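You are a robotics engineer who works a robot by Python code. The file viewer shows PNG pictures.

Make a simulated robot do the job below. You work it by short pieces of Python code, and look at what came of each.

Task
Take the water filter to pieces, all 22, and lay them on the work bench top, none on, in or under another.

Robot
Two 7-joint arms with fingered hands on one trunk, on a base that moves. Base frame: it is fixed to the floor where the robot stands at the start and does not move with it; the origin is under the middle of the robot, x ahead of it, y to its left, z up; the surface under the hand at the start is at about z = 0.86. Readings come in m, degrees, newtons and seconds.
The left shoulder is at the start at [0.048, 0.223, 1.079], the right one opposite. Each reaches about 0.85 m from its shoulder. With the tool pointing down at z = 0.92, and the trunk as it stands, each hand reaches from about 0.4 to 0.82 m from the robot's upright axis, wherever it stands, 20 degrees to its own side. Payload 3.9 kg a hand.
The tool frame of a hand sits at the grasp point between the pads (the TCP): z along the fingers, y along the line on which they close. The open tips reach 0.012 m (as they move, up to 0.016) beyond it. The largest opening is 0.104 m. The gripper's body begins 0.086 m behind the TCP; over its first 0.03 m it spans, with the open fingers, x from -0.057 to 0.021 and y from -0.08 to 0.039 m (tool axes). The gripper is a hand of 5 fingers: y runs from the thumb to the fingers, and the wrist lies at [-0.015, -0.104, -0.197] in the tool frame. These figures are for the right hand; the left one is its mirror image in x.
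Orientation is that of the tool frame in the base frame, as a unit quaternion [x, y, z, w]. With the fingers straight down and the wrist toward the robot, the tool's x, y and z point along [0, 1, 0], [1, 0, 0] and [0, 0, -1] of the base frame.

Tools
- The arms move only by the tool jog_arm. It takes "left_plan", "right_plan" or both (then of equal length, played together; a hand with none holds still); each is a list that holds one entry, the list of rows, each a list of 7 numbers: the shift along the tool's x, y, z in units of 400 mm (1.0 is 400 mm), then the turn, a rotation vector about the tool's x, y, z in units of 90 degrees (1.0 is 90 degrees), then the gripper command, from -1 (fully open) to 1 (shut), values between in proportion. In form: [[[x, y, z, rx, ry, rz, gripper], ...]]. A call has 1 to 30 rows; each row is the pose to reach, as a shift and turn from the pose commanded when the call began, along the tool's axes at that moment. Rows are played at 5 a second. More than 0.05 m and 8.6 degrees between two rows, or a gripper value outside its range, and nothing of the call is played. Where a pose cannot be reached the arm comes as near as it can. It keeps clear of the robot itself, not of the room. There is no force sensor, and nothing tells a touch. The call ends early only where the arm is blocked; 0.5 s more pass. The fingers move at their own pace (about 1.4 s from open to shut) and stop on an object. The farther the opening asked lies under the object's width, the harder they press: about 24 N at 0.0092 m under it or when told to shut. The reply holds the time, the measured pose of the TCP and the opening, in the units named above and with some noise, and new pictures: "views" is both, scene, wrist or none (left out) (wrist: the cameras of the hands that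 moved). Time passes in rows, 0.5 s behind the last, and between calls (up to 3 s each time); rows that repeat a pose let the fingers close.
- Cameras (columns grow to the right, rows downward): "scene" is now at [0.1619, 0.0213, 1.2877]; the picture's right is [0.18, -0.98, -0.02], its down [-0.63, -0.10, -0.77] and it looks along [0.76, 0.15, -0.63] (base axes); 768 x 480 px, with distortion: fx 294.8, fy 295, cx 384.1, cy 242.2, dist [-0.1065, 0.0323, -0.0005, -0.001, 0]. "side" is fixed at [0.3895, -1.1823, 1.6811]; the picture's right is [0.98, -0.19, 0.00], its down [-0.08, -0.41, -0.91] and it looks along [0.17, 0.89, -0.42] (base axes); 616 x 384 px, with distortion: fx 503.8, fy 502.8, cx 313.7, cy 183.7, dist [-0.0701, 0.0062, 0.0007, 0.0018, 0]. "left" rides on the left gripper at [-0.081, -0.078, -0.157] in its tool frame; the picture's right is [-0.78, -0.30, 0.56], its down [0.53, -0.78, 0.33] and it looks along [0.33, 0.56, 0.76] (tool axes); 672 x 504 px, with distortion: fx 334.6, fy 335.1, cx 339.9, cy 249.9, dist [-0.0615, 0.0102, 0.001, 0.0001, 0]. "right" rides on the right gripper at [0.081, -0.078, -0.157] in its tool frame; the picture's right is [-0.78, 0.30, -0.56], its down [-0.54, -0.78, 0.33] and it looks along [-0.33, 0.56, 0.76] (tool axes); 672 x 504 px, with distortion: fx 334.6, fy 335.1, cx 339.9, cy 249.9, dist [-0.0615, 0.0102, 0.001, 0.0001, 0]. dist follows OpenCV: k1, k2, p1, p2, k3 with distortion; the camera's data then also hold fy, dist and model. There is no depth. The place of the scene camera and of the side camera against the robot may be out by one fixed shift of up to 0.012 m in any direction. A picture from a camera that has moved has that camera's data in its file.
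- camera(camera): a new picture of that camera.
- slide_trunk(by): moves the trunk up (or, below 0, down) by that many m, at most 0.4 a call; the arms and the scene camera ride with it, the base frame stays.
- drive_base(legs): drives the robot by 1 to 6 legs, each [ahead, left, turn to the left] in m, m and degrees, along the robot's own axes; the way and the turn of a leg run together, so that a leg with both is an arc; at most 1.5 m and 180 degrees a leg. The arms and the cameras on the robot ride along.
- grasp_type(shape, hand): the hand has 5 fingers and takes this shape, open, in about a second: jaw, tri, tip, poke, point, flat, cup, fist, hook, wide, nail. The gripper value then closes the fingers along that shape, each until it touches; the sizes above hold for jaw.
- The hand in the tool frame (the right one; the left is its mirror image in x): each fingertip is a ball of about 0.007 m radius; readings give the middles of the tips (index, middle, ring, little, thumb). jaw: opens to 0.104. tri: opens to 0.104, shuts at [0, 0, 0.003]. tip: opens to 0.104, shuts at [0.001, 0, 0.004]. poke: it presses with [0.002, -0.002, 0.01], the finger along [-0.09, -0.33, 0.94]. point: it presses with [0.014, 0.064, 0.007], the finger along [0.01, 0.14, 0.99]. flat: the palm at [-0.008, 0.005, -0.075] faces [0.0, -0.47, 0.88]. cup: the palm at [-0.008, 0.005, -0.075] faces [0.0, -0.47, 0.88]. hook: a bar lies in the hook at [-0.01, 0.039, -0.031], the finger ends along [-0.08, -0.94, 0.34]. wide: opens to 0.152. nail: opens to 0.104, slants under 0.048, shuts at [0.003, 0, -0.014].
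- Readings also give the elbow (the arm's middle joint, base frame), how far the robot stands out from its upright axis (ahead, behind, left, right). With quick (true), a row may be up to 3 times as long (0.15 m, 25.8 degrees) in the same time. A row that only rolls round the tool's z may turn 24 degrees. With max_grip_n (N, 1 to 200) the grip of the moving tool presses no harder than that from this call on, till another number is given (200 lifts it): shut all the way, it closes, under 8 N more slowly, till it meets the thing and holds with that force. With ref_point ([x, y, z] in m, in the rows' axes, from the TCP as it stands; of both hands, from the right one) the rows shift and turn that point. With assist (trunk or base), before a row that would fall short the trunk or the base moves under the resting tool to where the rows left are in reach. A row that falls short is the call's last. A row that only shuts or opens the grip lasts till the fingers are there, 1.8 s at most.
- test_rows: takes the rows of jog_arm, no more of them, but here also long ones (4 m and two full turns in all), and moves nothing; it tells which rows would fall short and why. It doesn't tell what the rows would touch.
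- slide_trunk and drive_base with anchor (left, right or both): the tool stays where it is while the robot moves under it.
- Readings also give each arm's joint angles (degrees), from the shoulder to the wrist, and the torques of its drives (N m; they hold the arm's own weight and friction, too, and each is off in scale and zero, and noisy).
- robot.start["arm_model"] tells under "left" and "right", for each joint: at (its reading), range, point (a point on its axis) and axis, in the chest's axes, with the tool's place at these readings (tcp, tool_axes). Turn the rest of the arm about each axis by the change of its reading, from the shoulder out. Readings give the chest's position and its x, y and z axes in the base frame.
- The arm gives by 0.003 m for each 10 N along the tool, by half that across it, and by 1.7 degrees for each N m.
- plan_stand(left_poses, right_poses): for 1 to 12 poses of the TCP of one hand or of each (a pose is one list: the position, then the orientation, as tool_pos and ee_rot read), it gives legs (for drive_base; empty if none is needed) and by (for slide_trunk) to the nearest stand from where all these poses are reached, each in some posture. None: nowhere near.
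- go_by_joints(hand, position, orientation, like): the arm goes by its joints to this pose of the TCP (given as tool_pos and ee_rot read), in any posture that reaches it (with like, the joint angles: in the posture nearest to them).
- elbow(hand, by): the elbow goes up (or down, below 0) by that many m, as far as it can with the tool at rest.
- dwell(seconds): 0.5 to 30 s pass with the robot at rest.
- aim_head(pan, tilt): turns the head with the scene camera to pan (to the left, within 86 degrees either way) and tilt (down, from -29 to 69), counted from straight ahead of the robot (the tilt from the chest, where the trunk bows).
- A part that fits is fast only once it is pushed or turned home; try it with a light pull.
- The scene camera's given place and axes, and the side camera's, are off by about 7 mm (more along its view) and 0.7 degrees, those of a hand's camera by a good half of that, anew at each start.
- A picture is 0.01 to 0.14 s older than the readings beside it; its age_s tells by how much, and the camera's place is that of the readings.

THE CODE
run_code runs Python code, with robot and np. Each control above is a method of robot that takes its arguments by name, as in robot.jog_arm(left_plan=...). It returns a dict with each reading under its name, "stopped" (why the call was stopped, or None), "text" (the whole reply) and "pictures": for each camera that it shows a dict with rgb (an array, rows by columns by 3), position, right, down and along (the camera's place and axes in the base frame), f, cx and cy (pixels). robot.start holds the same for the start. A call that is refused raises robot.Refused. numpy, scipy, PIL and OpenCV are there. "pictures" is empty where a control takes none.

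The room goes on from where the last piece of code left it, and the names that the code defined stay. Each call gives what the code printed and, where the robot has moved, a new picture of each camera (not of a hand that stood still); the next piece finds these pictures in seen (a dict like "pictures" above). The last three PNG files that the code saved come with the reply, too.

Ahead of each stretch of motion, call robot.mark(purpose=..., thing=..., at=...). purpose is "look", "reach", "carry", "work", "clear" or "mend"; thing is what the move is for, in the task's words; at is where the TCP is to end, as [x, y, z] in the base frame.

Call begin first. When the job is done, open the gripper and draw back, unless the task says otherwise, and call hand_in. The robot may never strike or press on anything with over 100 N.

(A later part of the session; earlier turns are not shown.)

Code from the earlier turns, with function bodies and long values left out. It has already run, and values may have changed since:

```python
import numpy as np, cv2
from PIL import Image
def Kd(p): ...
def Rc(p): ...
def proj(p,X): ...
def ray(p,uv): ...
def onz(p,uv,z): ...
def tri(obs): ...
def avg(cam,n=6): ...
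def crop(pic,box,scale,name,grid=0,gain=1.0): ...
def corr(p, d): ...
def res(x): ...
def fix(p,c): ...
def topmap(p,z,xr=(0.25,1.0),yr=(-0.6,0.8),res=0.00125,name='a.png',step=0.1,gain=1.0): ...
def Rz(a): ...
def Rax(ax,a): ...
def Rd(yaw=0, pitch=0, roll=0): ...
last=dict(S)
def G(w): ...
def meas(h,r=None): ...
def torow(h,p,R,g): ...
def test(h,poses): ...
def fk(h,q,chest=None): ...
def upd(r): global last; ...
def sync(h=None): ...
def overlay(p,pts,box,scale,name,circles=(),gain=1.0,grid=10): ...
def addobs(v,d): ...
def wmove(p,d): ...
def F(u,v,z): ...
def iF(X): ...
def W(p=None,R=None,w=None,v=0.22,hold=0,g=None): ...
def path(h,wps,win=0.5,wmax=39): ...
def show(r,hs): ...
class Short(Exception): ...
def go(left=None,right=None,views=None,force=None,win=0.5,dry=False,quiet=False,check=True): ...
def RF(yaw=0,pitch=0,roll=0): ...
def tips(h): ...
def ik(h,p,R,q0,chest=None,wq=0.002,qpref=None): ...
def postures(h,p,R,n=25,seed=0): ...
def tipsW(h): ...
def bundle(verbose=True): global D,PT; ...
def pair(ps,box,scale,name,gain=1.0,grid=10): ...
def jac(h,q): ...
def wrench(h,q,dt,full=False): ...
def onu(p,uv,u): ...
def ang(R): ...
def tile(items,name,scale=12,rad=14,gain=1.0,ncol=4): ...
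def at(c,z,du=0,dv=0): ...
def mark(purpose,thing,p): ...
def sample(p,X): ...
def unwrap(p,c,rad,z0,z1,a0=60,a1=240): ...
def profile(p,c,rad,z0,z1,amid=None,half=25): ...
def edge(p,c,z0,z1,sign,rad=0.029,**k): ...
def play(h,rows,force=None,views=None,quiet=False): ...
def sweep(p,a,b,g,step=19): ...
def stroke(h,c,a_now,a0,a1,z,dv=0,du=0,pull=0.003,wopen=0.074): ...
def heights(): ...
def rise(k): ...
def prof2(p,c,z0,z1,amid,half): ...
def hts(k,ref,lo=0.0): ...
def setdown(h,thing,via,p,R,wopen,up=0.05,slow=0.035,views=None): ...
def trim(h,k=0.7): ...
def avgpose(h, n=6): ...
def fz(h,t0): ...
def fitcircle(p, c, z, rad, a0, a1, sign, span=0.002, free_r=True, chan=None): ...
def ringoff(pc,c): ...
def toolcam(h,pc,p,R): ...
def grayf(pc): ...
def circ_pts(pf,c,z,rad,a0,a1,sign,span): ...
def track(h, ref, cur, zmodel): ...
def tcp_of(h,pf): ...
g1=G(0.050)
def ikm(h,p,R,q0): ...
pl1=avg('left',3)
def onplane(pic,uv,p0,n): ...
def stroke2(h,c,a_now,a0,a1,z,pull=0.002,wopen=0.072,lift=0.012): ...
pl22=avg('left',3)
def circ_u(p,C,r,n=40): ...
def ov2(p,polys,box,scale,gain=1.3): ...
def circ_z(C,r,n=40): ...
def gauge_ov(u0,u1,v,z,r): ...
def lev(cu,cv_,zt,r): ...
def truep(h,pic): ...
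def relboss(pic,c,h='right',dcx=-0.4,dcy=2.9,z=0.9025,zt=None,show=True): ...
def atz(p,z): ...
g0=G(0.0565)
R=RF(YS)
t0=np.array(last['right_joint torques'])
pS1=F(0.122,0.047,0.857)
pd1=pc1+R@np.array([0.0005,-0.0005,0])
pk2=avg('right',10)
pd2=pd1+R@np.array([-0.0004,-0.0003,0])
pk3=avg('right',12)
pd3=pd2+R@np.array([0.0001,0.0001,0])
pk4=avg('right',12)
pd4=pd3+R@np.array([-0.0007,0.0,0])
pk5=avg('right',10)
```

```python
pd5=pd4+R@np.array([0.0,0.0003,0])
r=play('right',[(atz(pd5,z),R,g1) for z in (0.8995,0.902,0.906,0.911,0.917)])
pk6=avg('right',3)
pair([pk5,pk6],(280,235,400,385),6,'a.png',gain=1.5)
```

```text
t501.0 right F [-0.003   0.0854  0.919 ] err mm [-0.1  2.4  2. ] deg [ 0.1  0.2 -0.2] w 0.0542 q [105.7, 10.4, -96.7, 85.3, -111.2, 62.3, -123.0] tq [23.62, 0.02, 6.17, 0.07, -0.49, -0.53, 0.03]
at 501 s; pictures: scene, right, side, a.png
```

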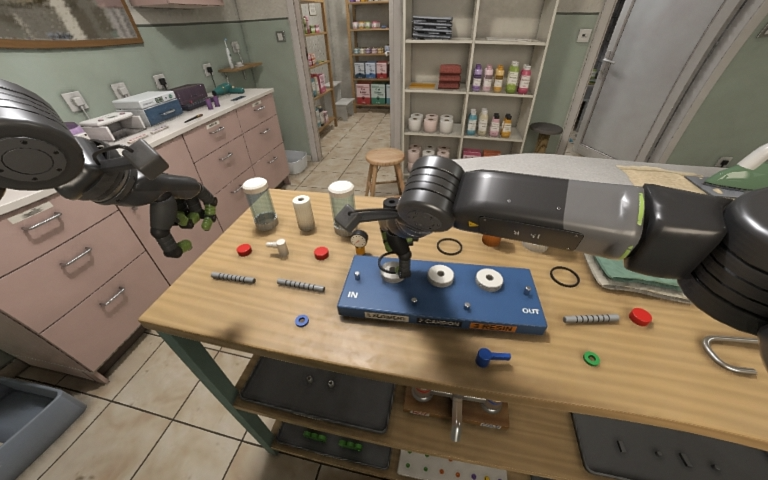

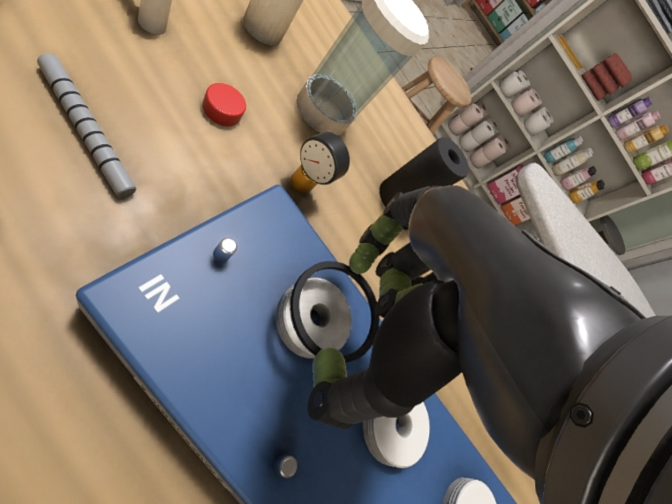

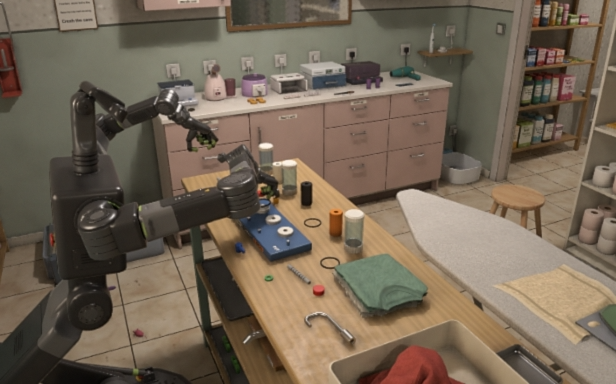

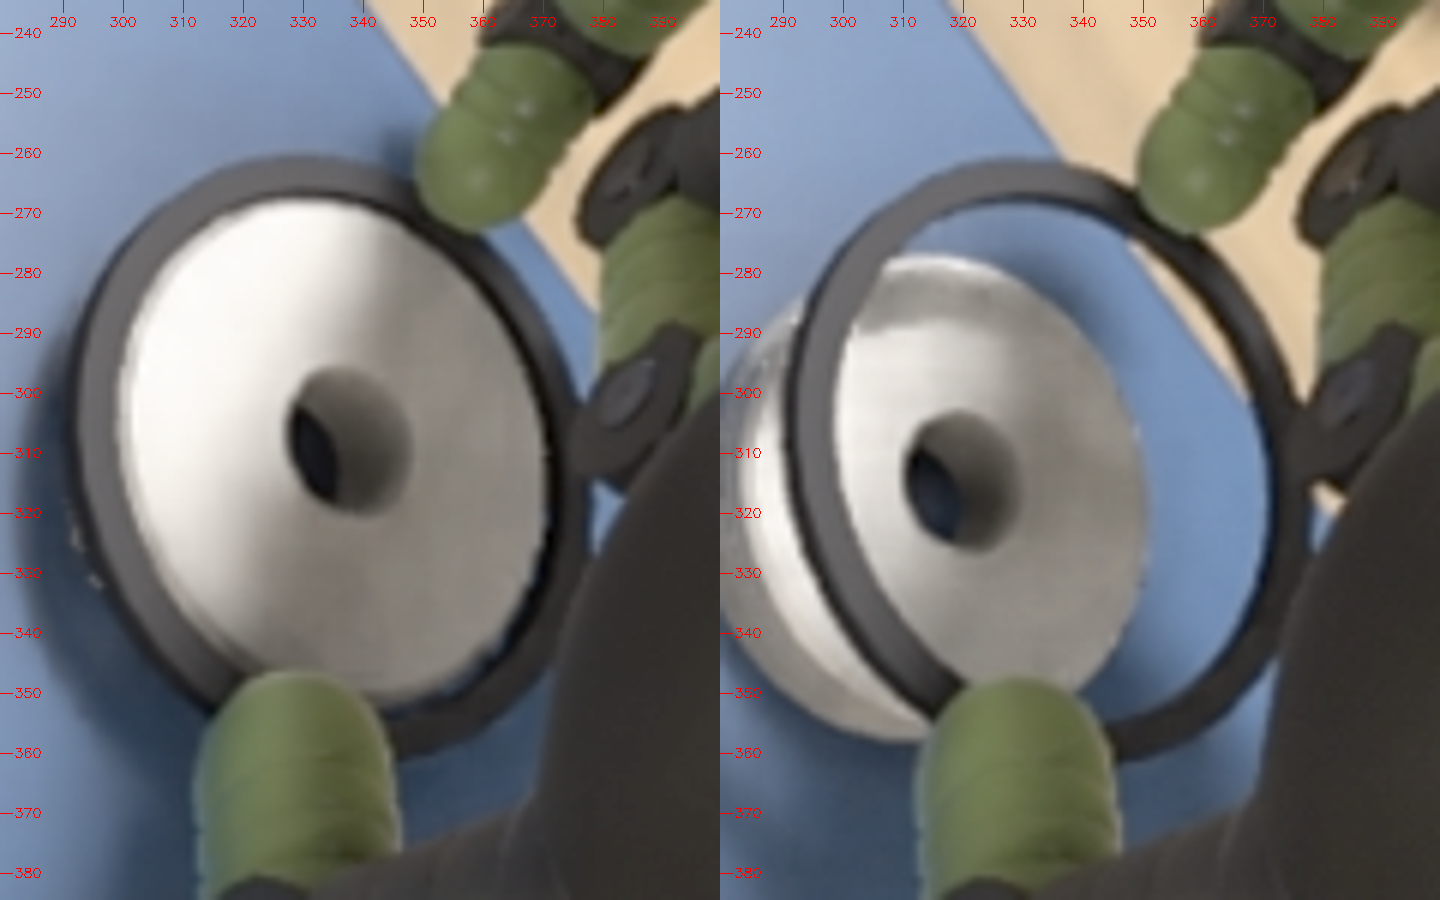

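```python
pS1=F(0.122,0.048,0.8572)
Rs1=RF(6)
r=go(right=[W(F(0.04,0.072,0.93),RF(16),v=0.13),W(F(0.115,0.05,0.922),Rs1,v=0.13),W(pS1+[0,0,0.028],Rs1,v=0.11),W(pS1,v=0.035)])
pk7=avg('right',3)
pair([pk6,pk7],(280,235,400,385),6,'a.png',gain=1.3)
```

```text
t503.9 right F [0.123  0.052  0.8612] err mm [1. 4. 4.] deg [ 0.4 -0.2 -0.3] w 0.0541 q [97.7, -1.4, -99.6, 49.1, -111.8, 57.2, -127.5] tq [22.96, -1.08, 3.37, 0.31, -0.14, -0.39, -0.03]
at 504 s; pictures: scene, right, side, a.png
```

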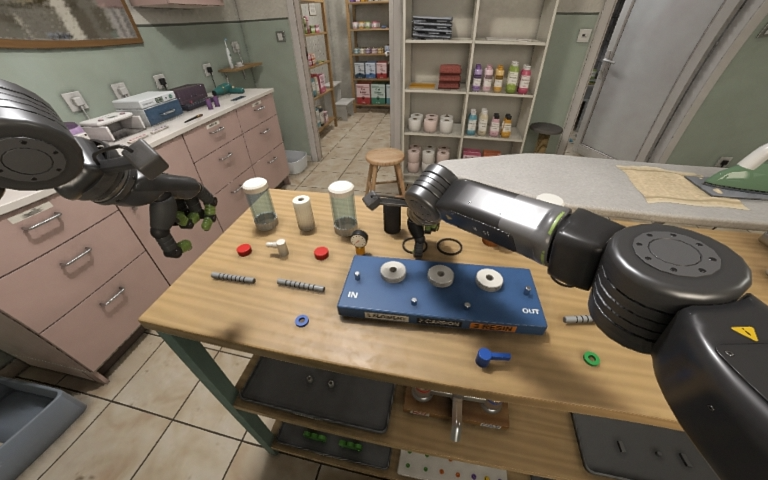

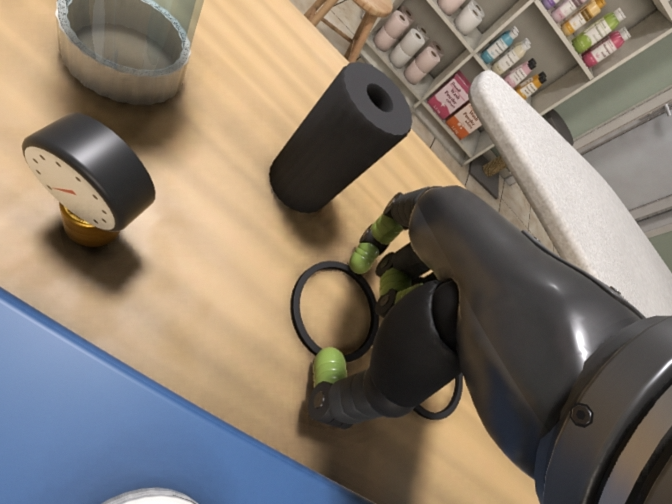

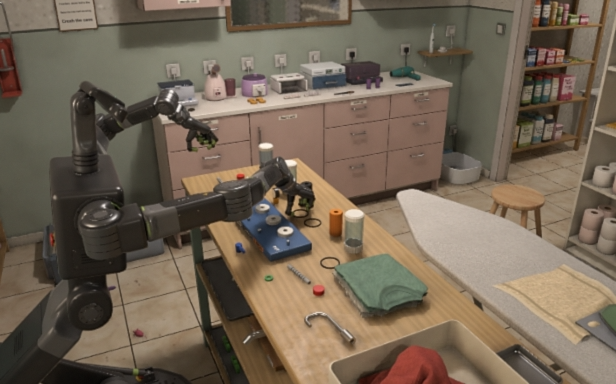

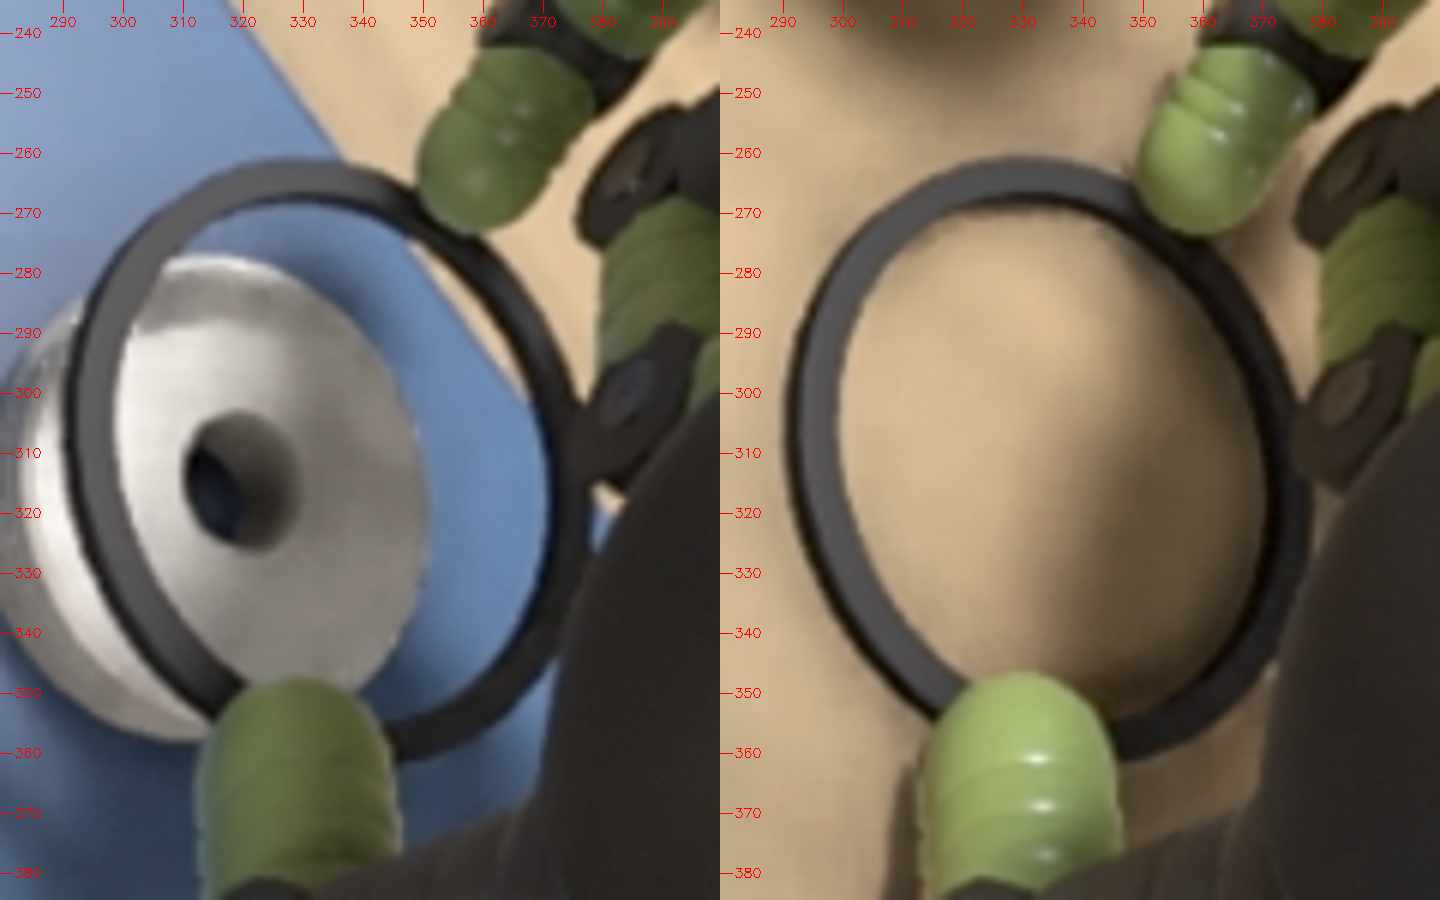

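```python
pend=F(-0.11,-0.30,1.06)
mark('clear','black seal',pend)
r=play('right',[(pS1+[0,0,0.001],Rs1,g0),(pS1+[0,0,0.0025],Rs1,g0),(pS1+[0,0,0.005],Rs1,g0)],quiet=True)
r=go(right=[W(pS1+[0,0,0.07],v=0.14),W(F(0.05,-0.02,1.01),g=g0),W(pend,RF(0),g=-1.0)],left=[W(g=-1.0,hold=0.2)])
sf=fix(avg('scene',6),'scene'); sdf=fix(avg('side',6),'side'); prf=avg('right',3); plf=avg('left',3)
crop(sf,(180,165,480,345),4,'a.png',0)
crop(sf,(420,170,768,390),4,'b.png',0)
crop(sdf,(180,135,430,350),4,'c.png',0)
```

```text
t509.4 left F [-0.1105  0.3714  1.027 ] err mm [-0.5  1.4 -3. ] deg [-0.2  0.1 -0.1] w 0.1041 q [114.6, 81.5, -81.5, 118.6, 81.6, -82.6, 38.9] tq [7.87, -3.35, 6.48, -1.13, -0.4, 0.6, 0.01]
t509.4 right F [-0.1101 -0.3002  1.0585] err mm [-0.1 -0.2 -1.5] deg [0.3 0.2 0. ] w 0.0955 q [124.2, 70.2, -88.8, 115.6, -95.3, 83.4, -135.8] tq [13.29, -3.67, 5.4, -0.77, -0.67, -0.77, 0.04]
at 517 s; pictures: scene, right, left, side, a.png, b.png, c.png
```

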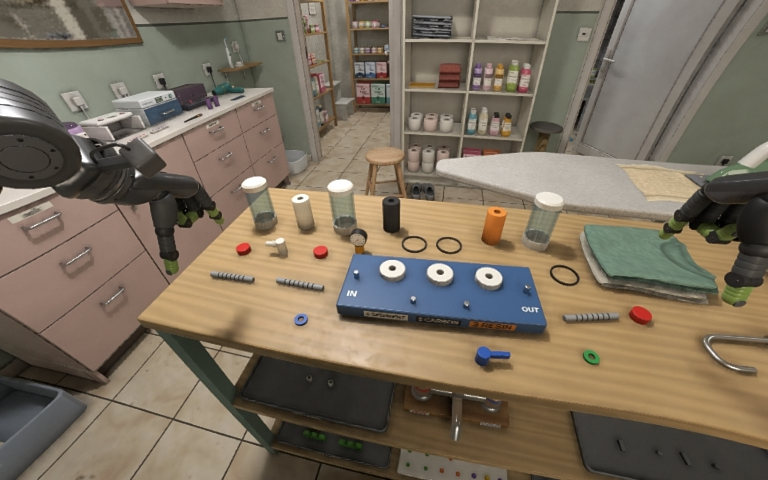

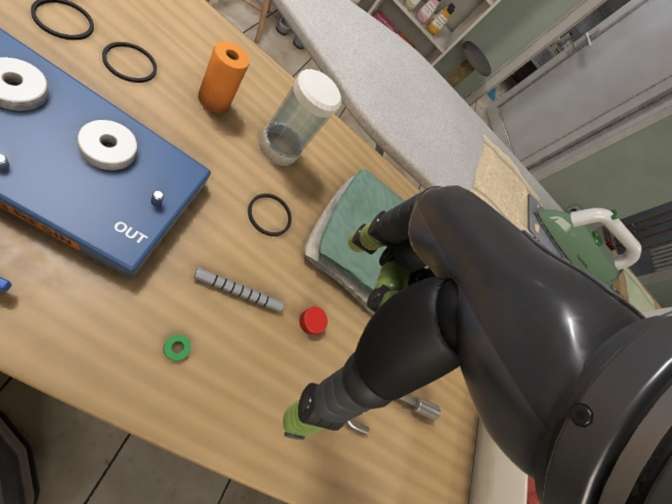

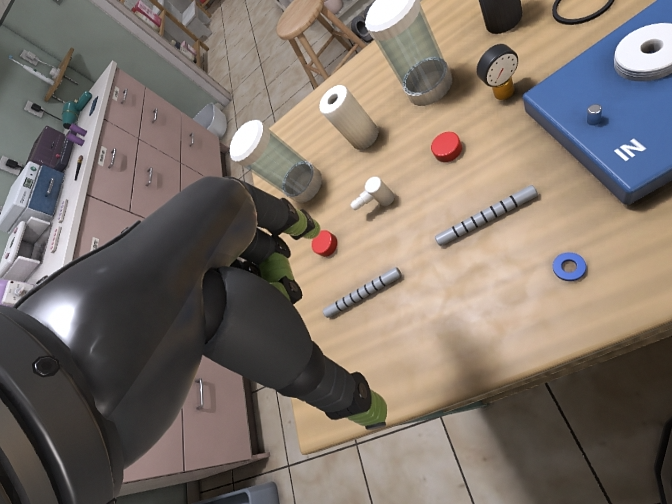

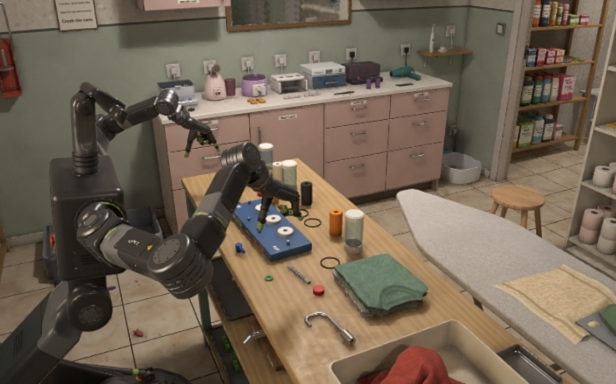

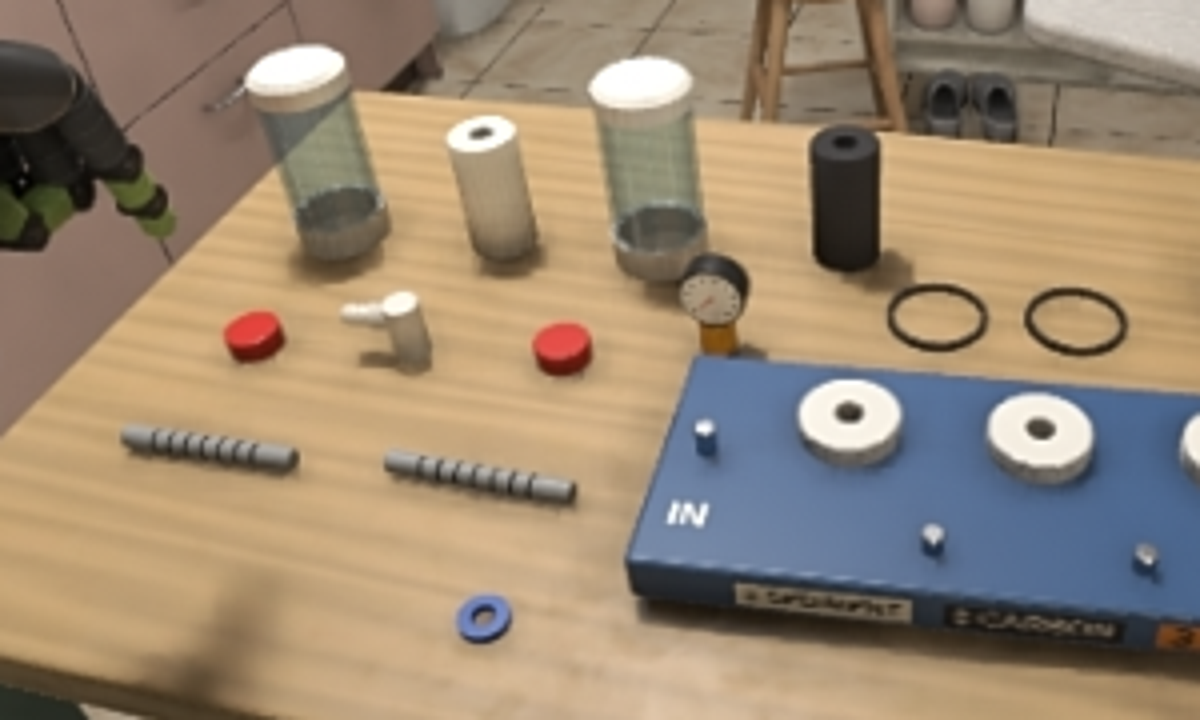

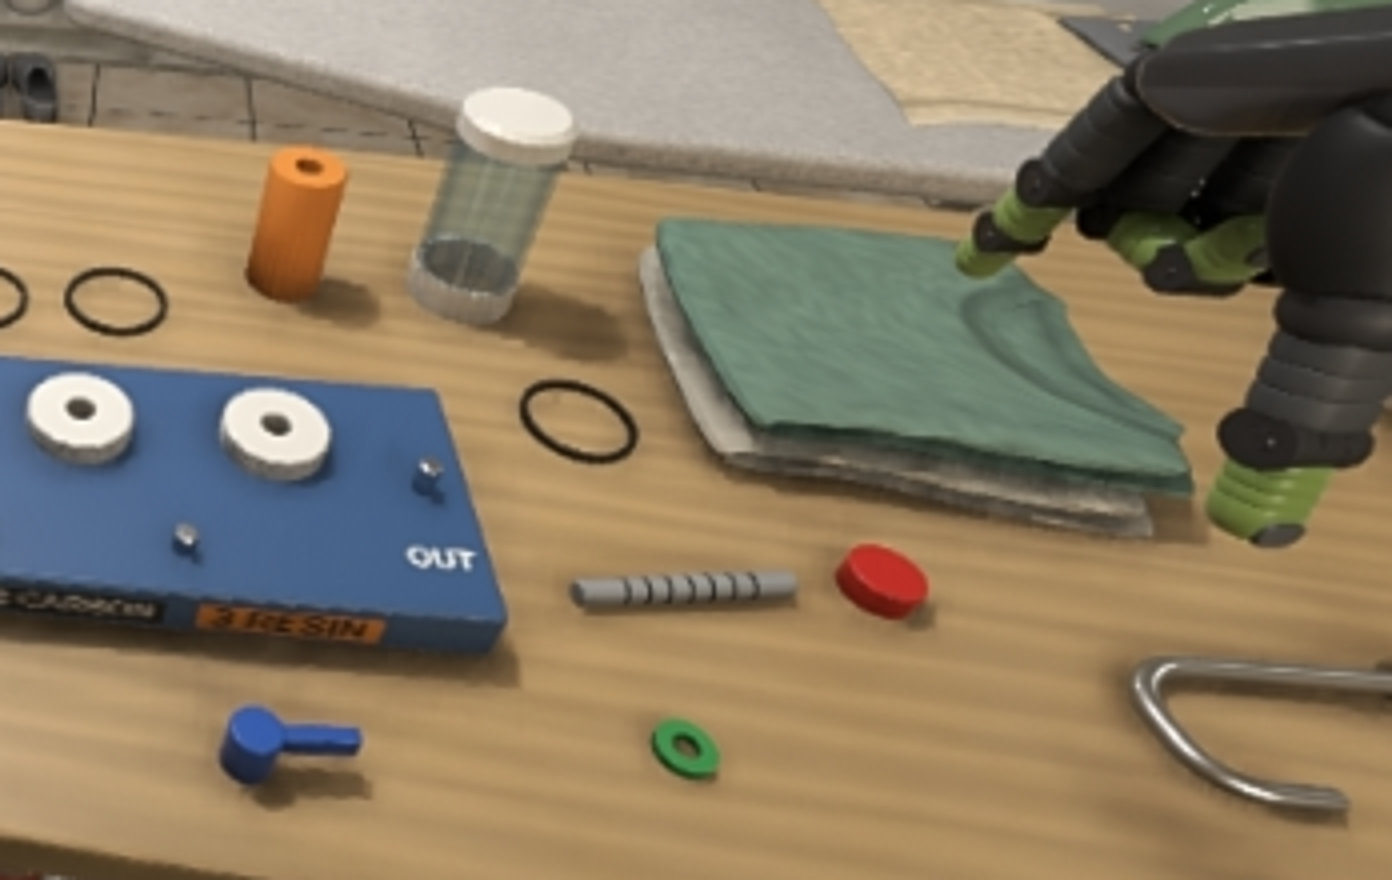

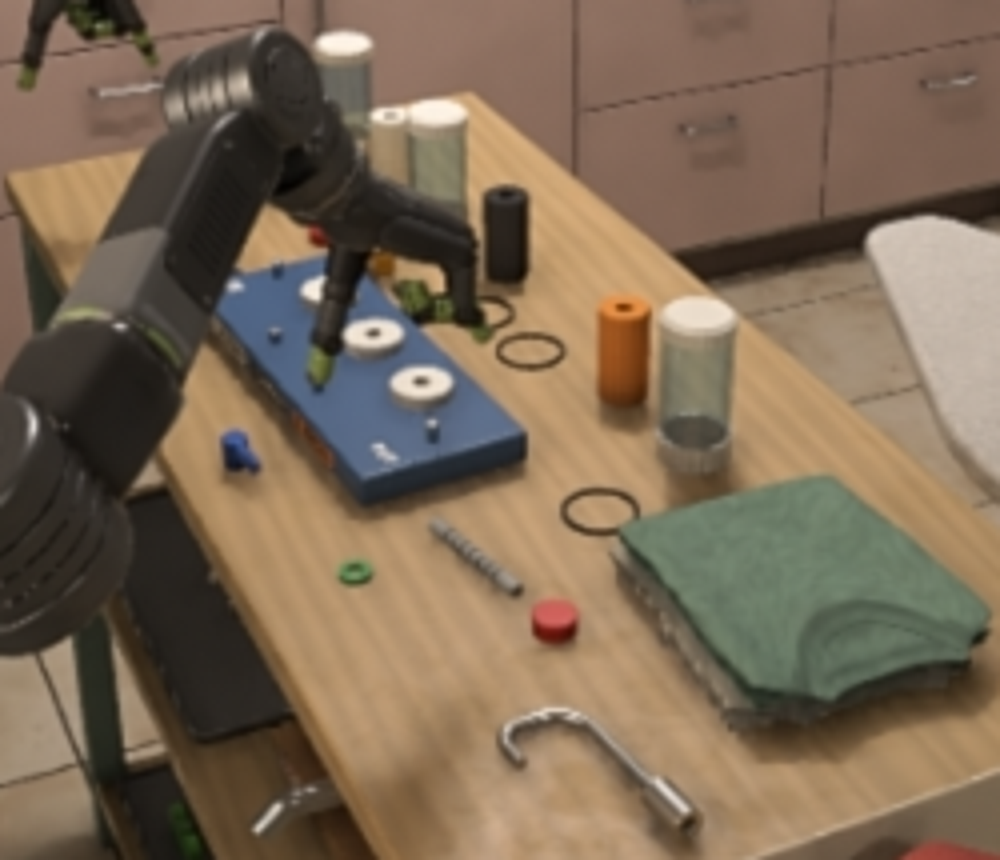

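```python
a=[]
for p,box in ((pl22,(260,150,672,504)),(pl1,(260,150,672,504))):
    crop(p,box,2,'a.png',0,1.5); a.append(np.array(Image.open('a.png')))
Image.fromarray(np.concatenate(a,1)).save('a.png')
st=robot.start['pictures']['side']; now=avg('side',4)
pair([st,now],(150,120,616,384),2,'b.png',grid=0)
s_end=avg('scene',4)
d=np.abs(s_end['rgb'].astype(int)-sf['rgb'].astype(int)).max(2)[190:400,190:768]
print('largest change on the bench between two late pictures',d.max(),(d>40).sum())
crop(pk6,(60,170,480,504),3,'c.png',0,1.2)
```

```text
largest change on the bench between two late pictures 24 0
at 523 s; pictures: a.png, b.png, c.png
```

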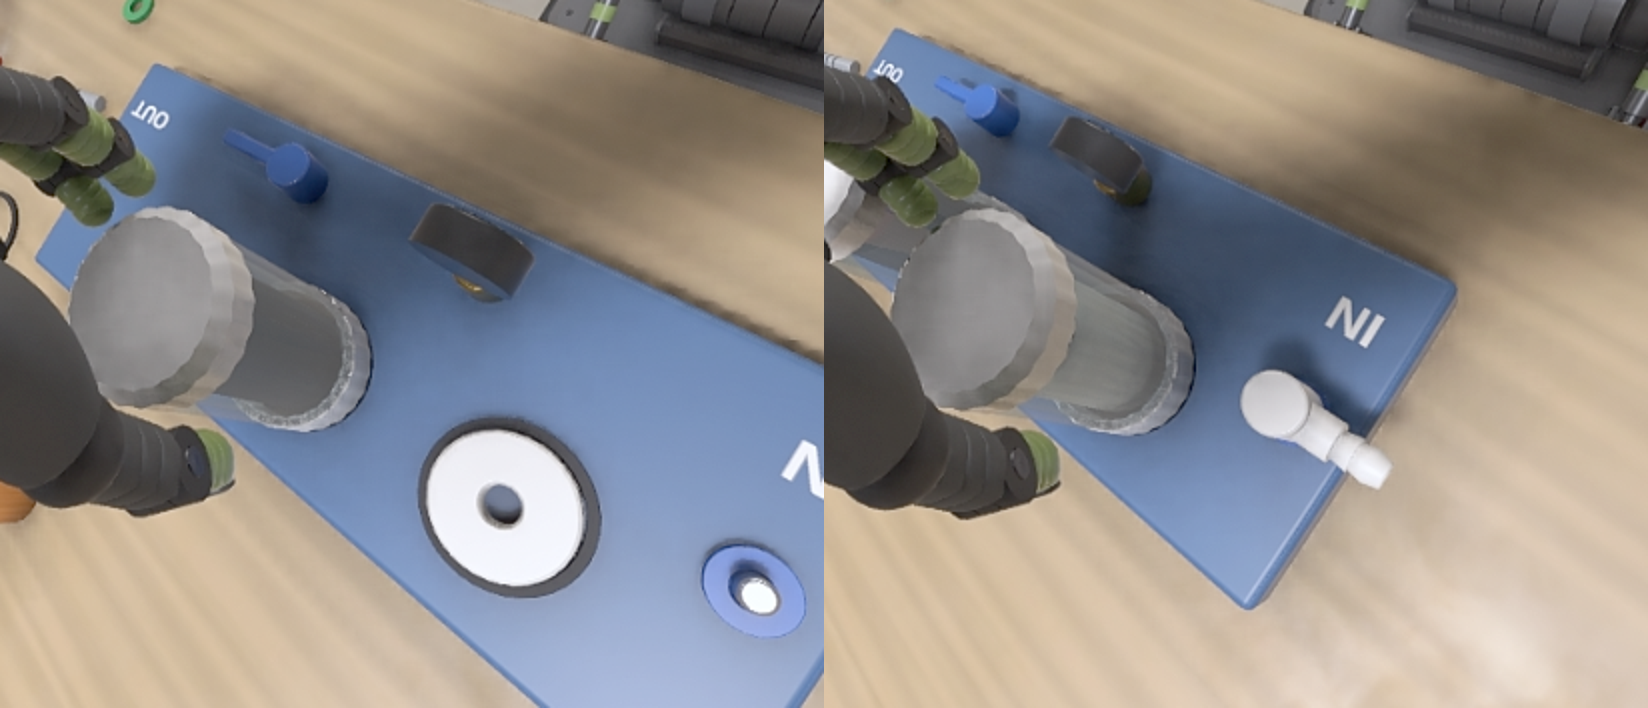

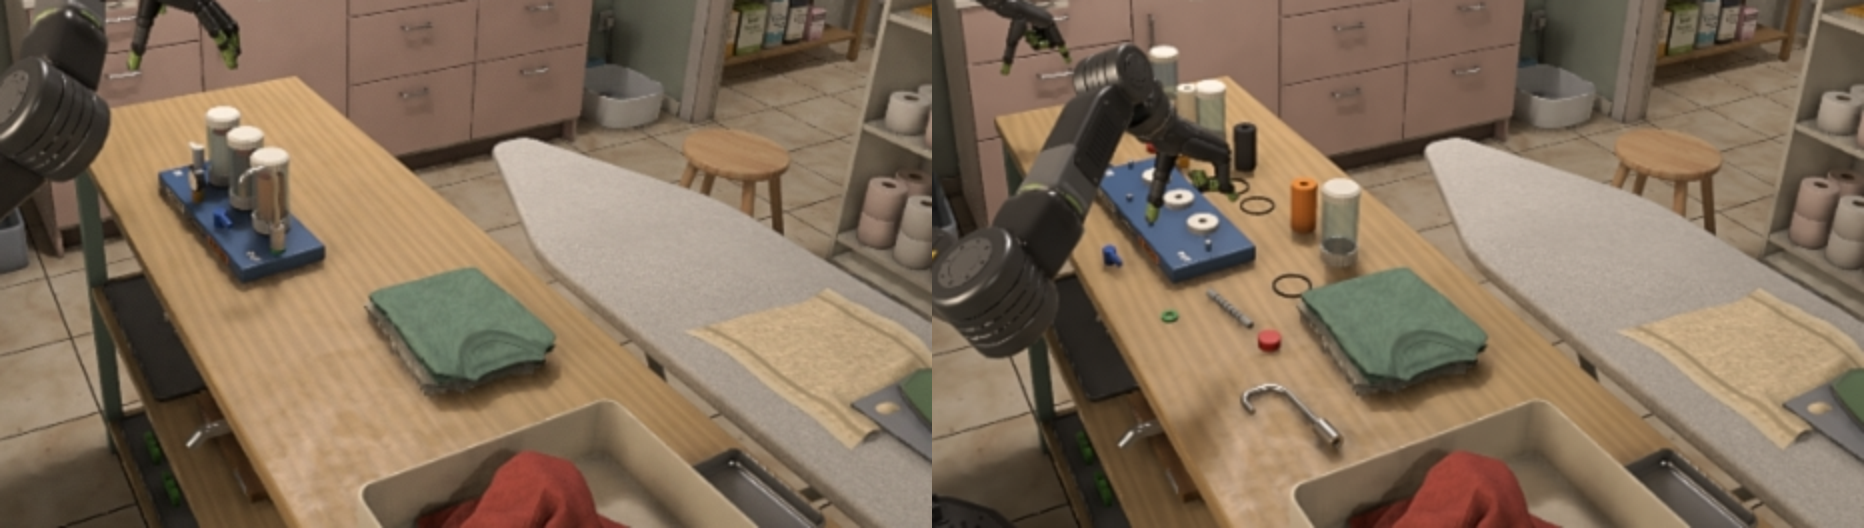

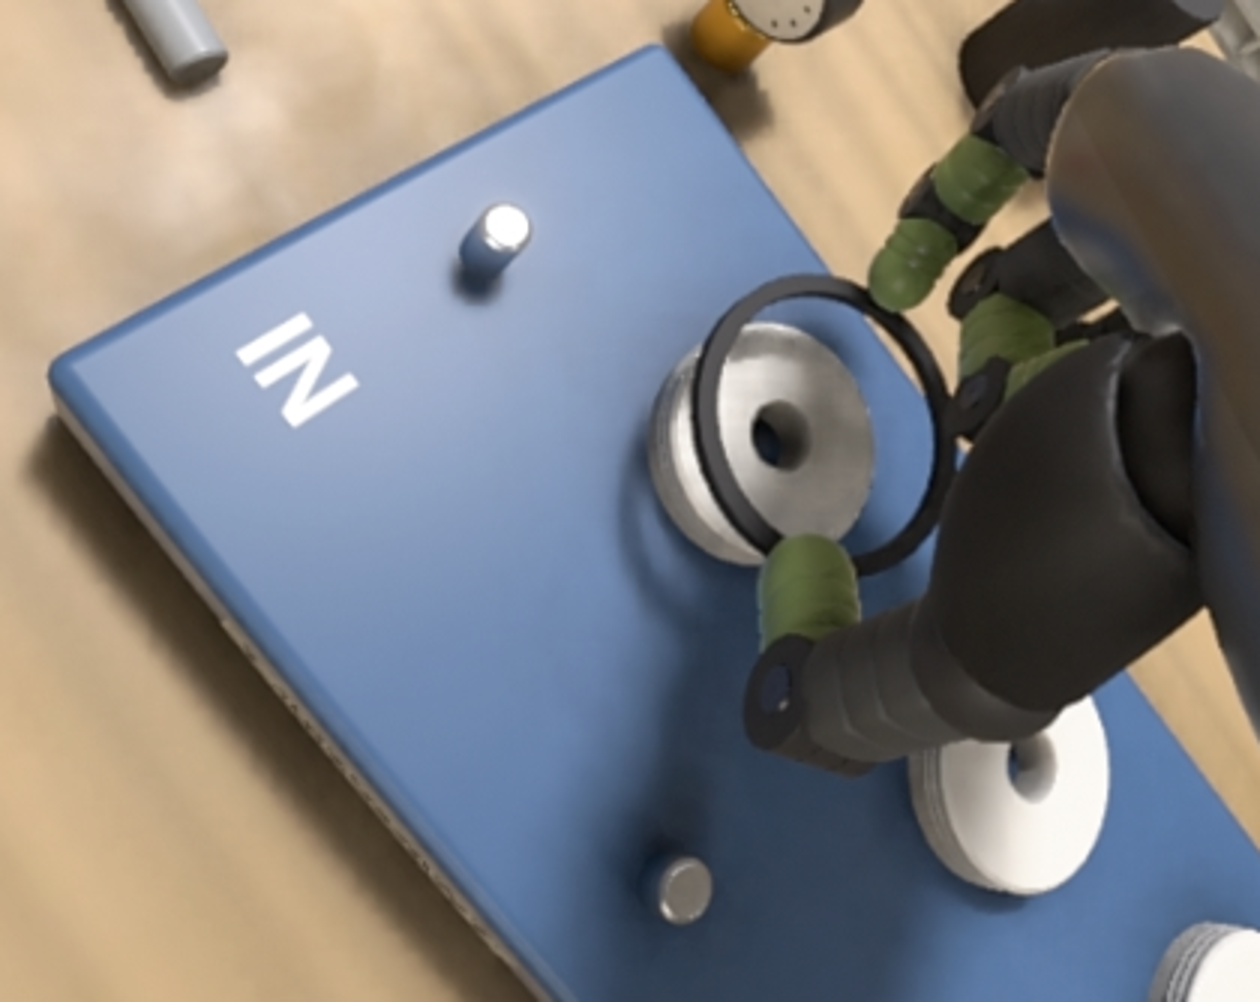

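Request:
hand_in()

```text
Handed in.
```

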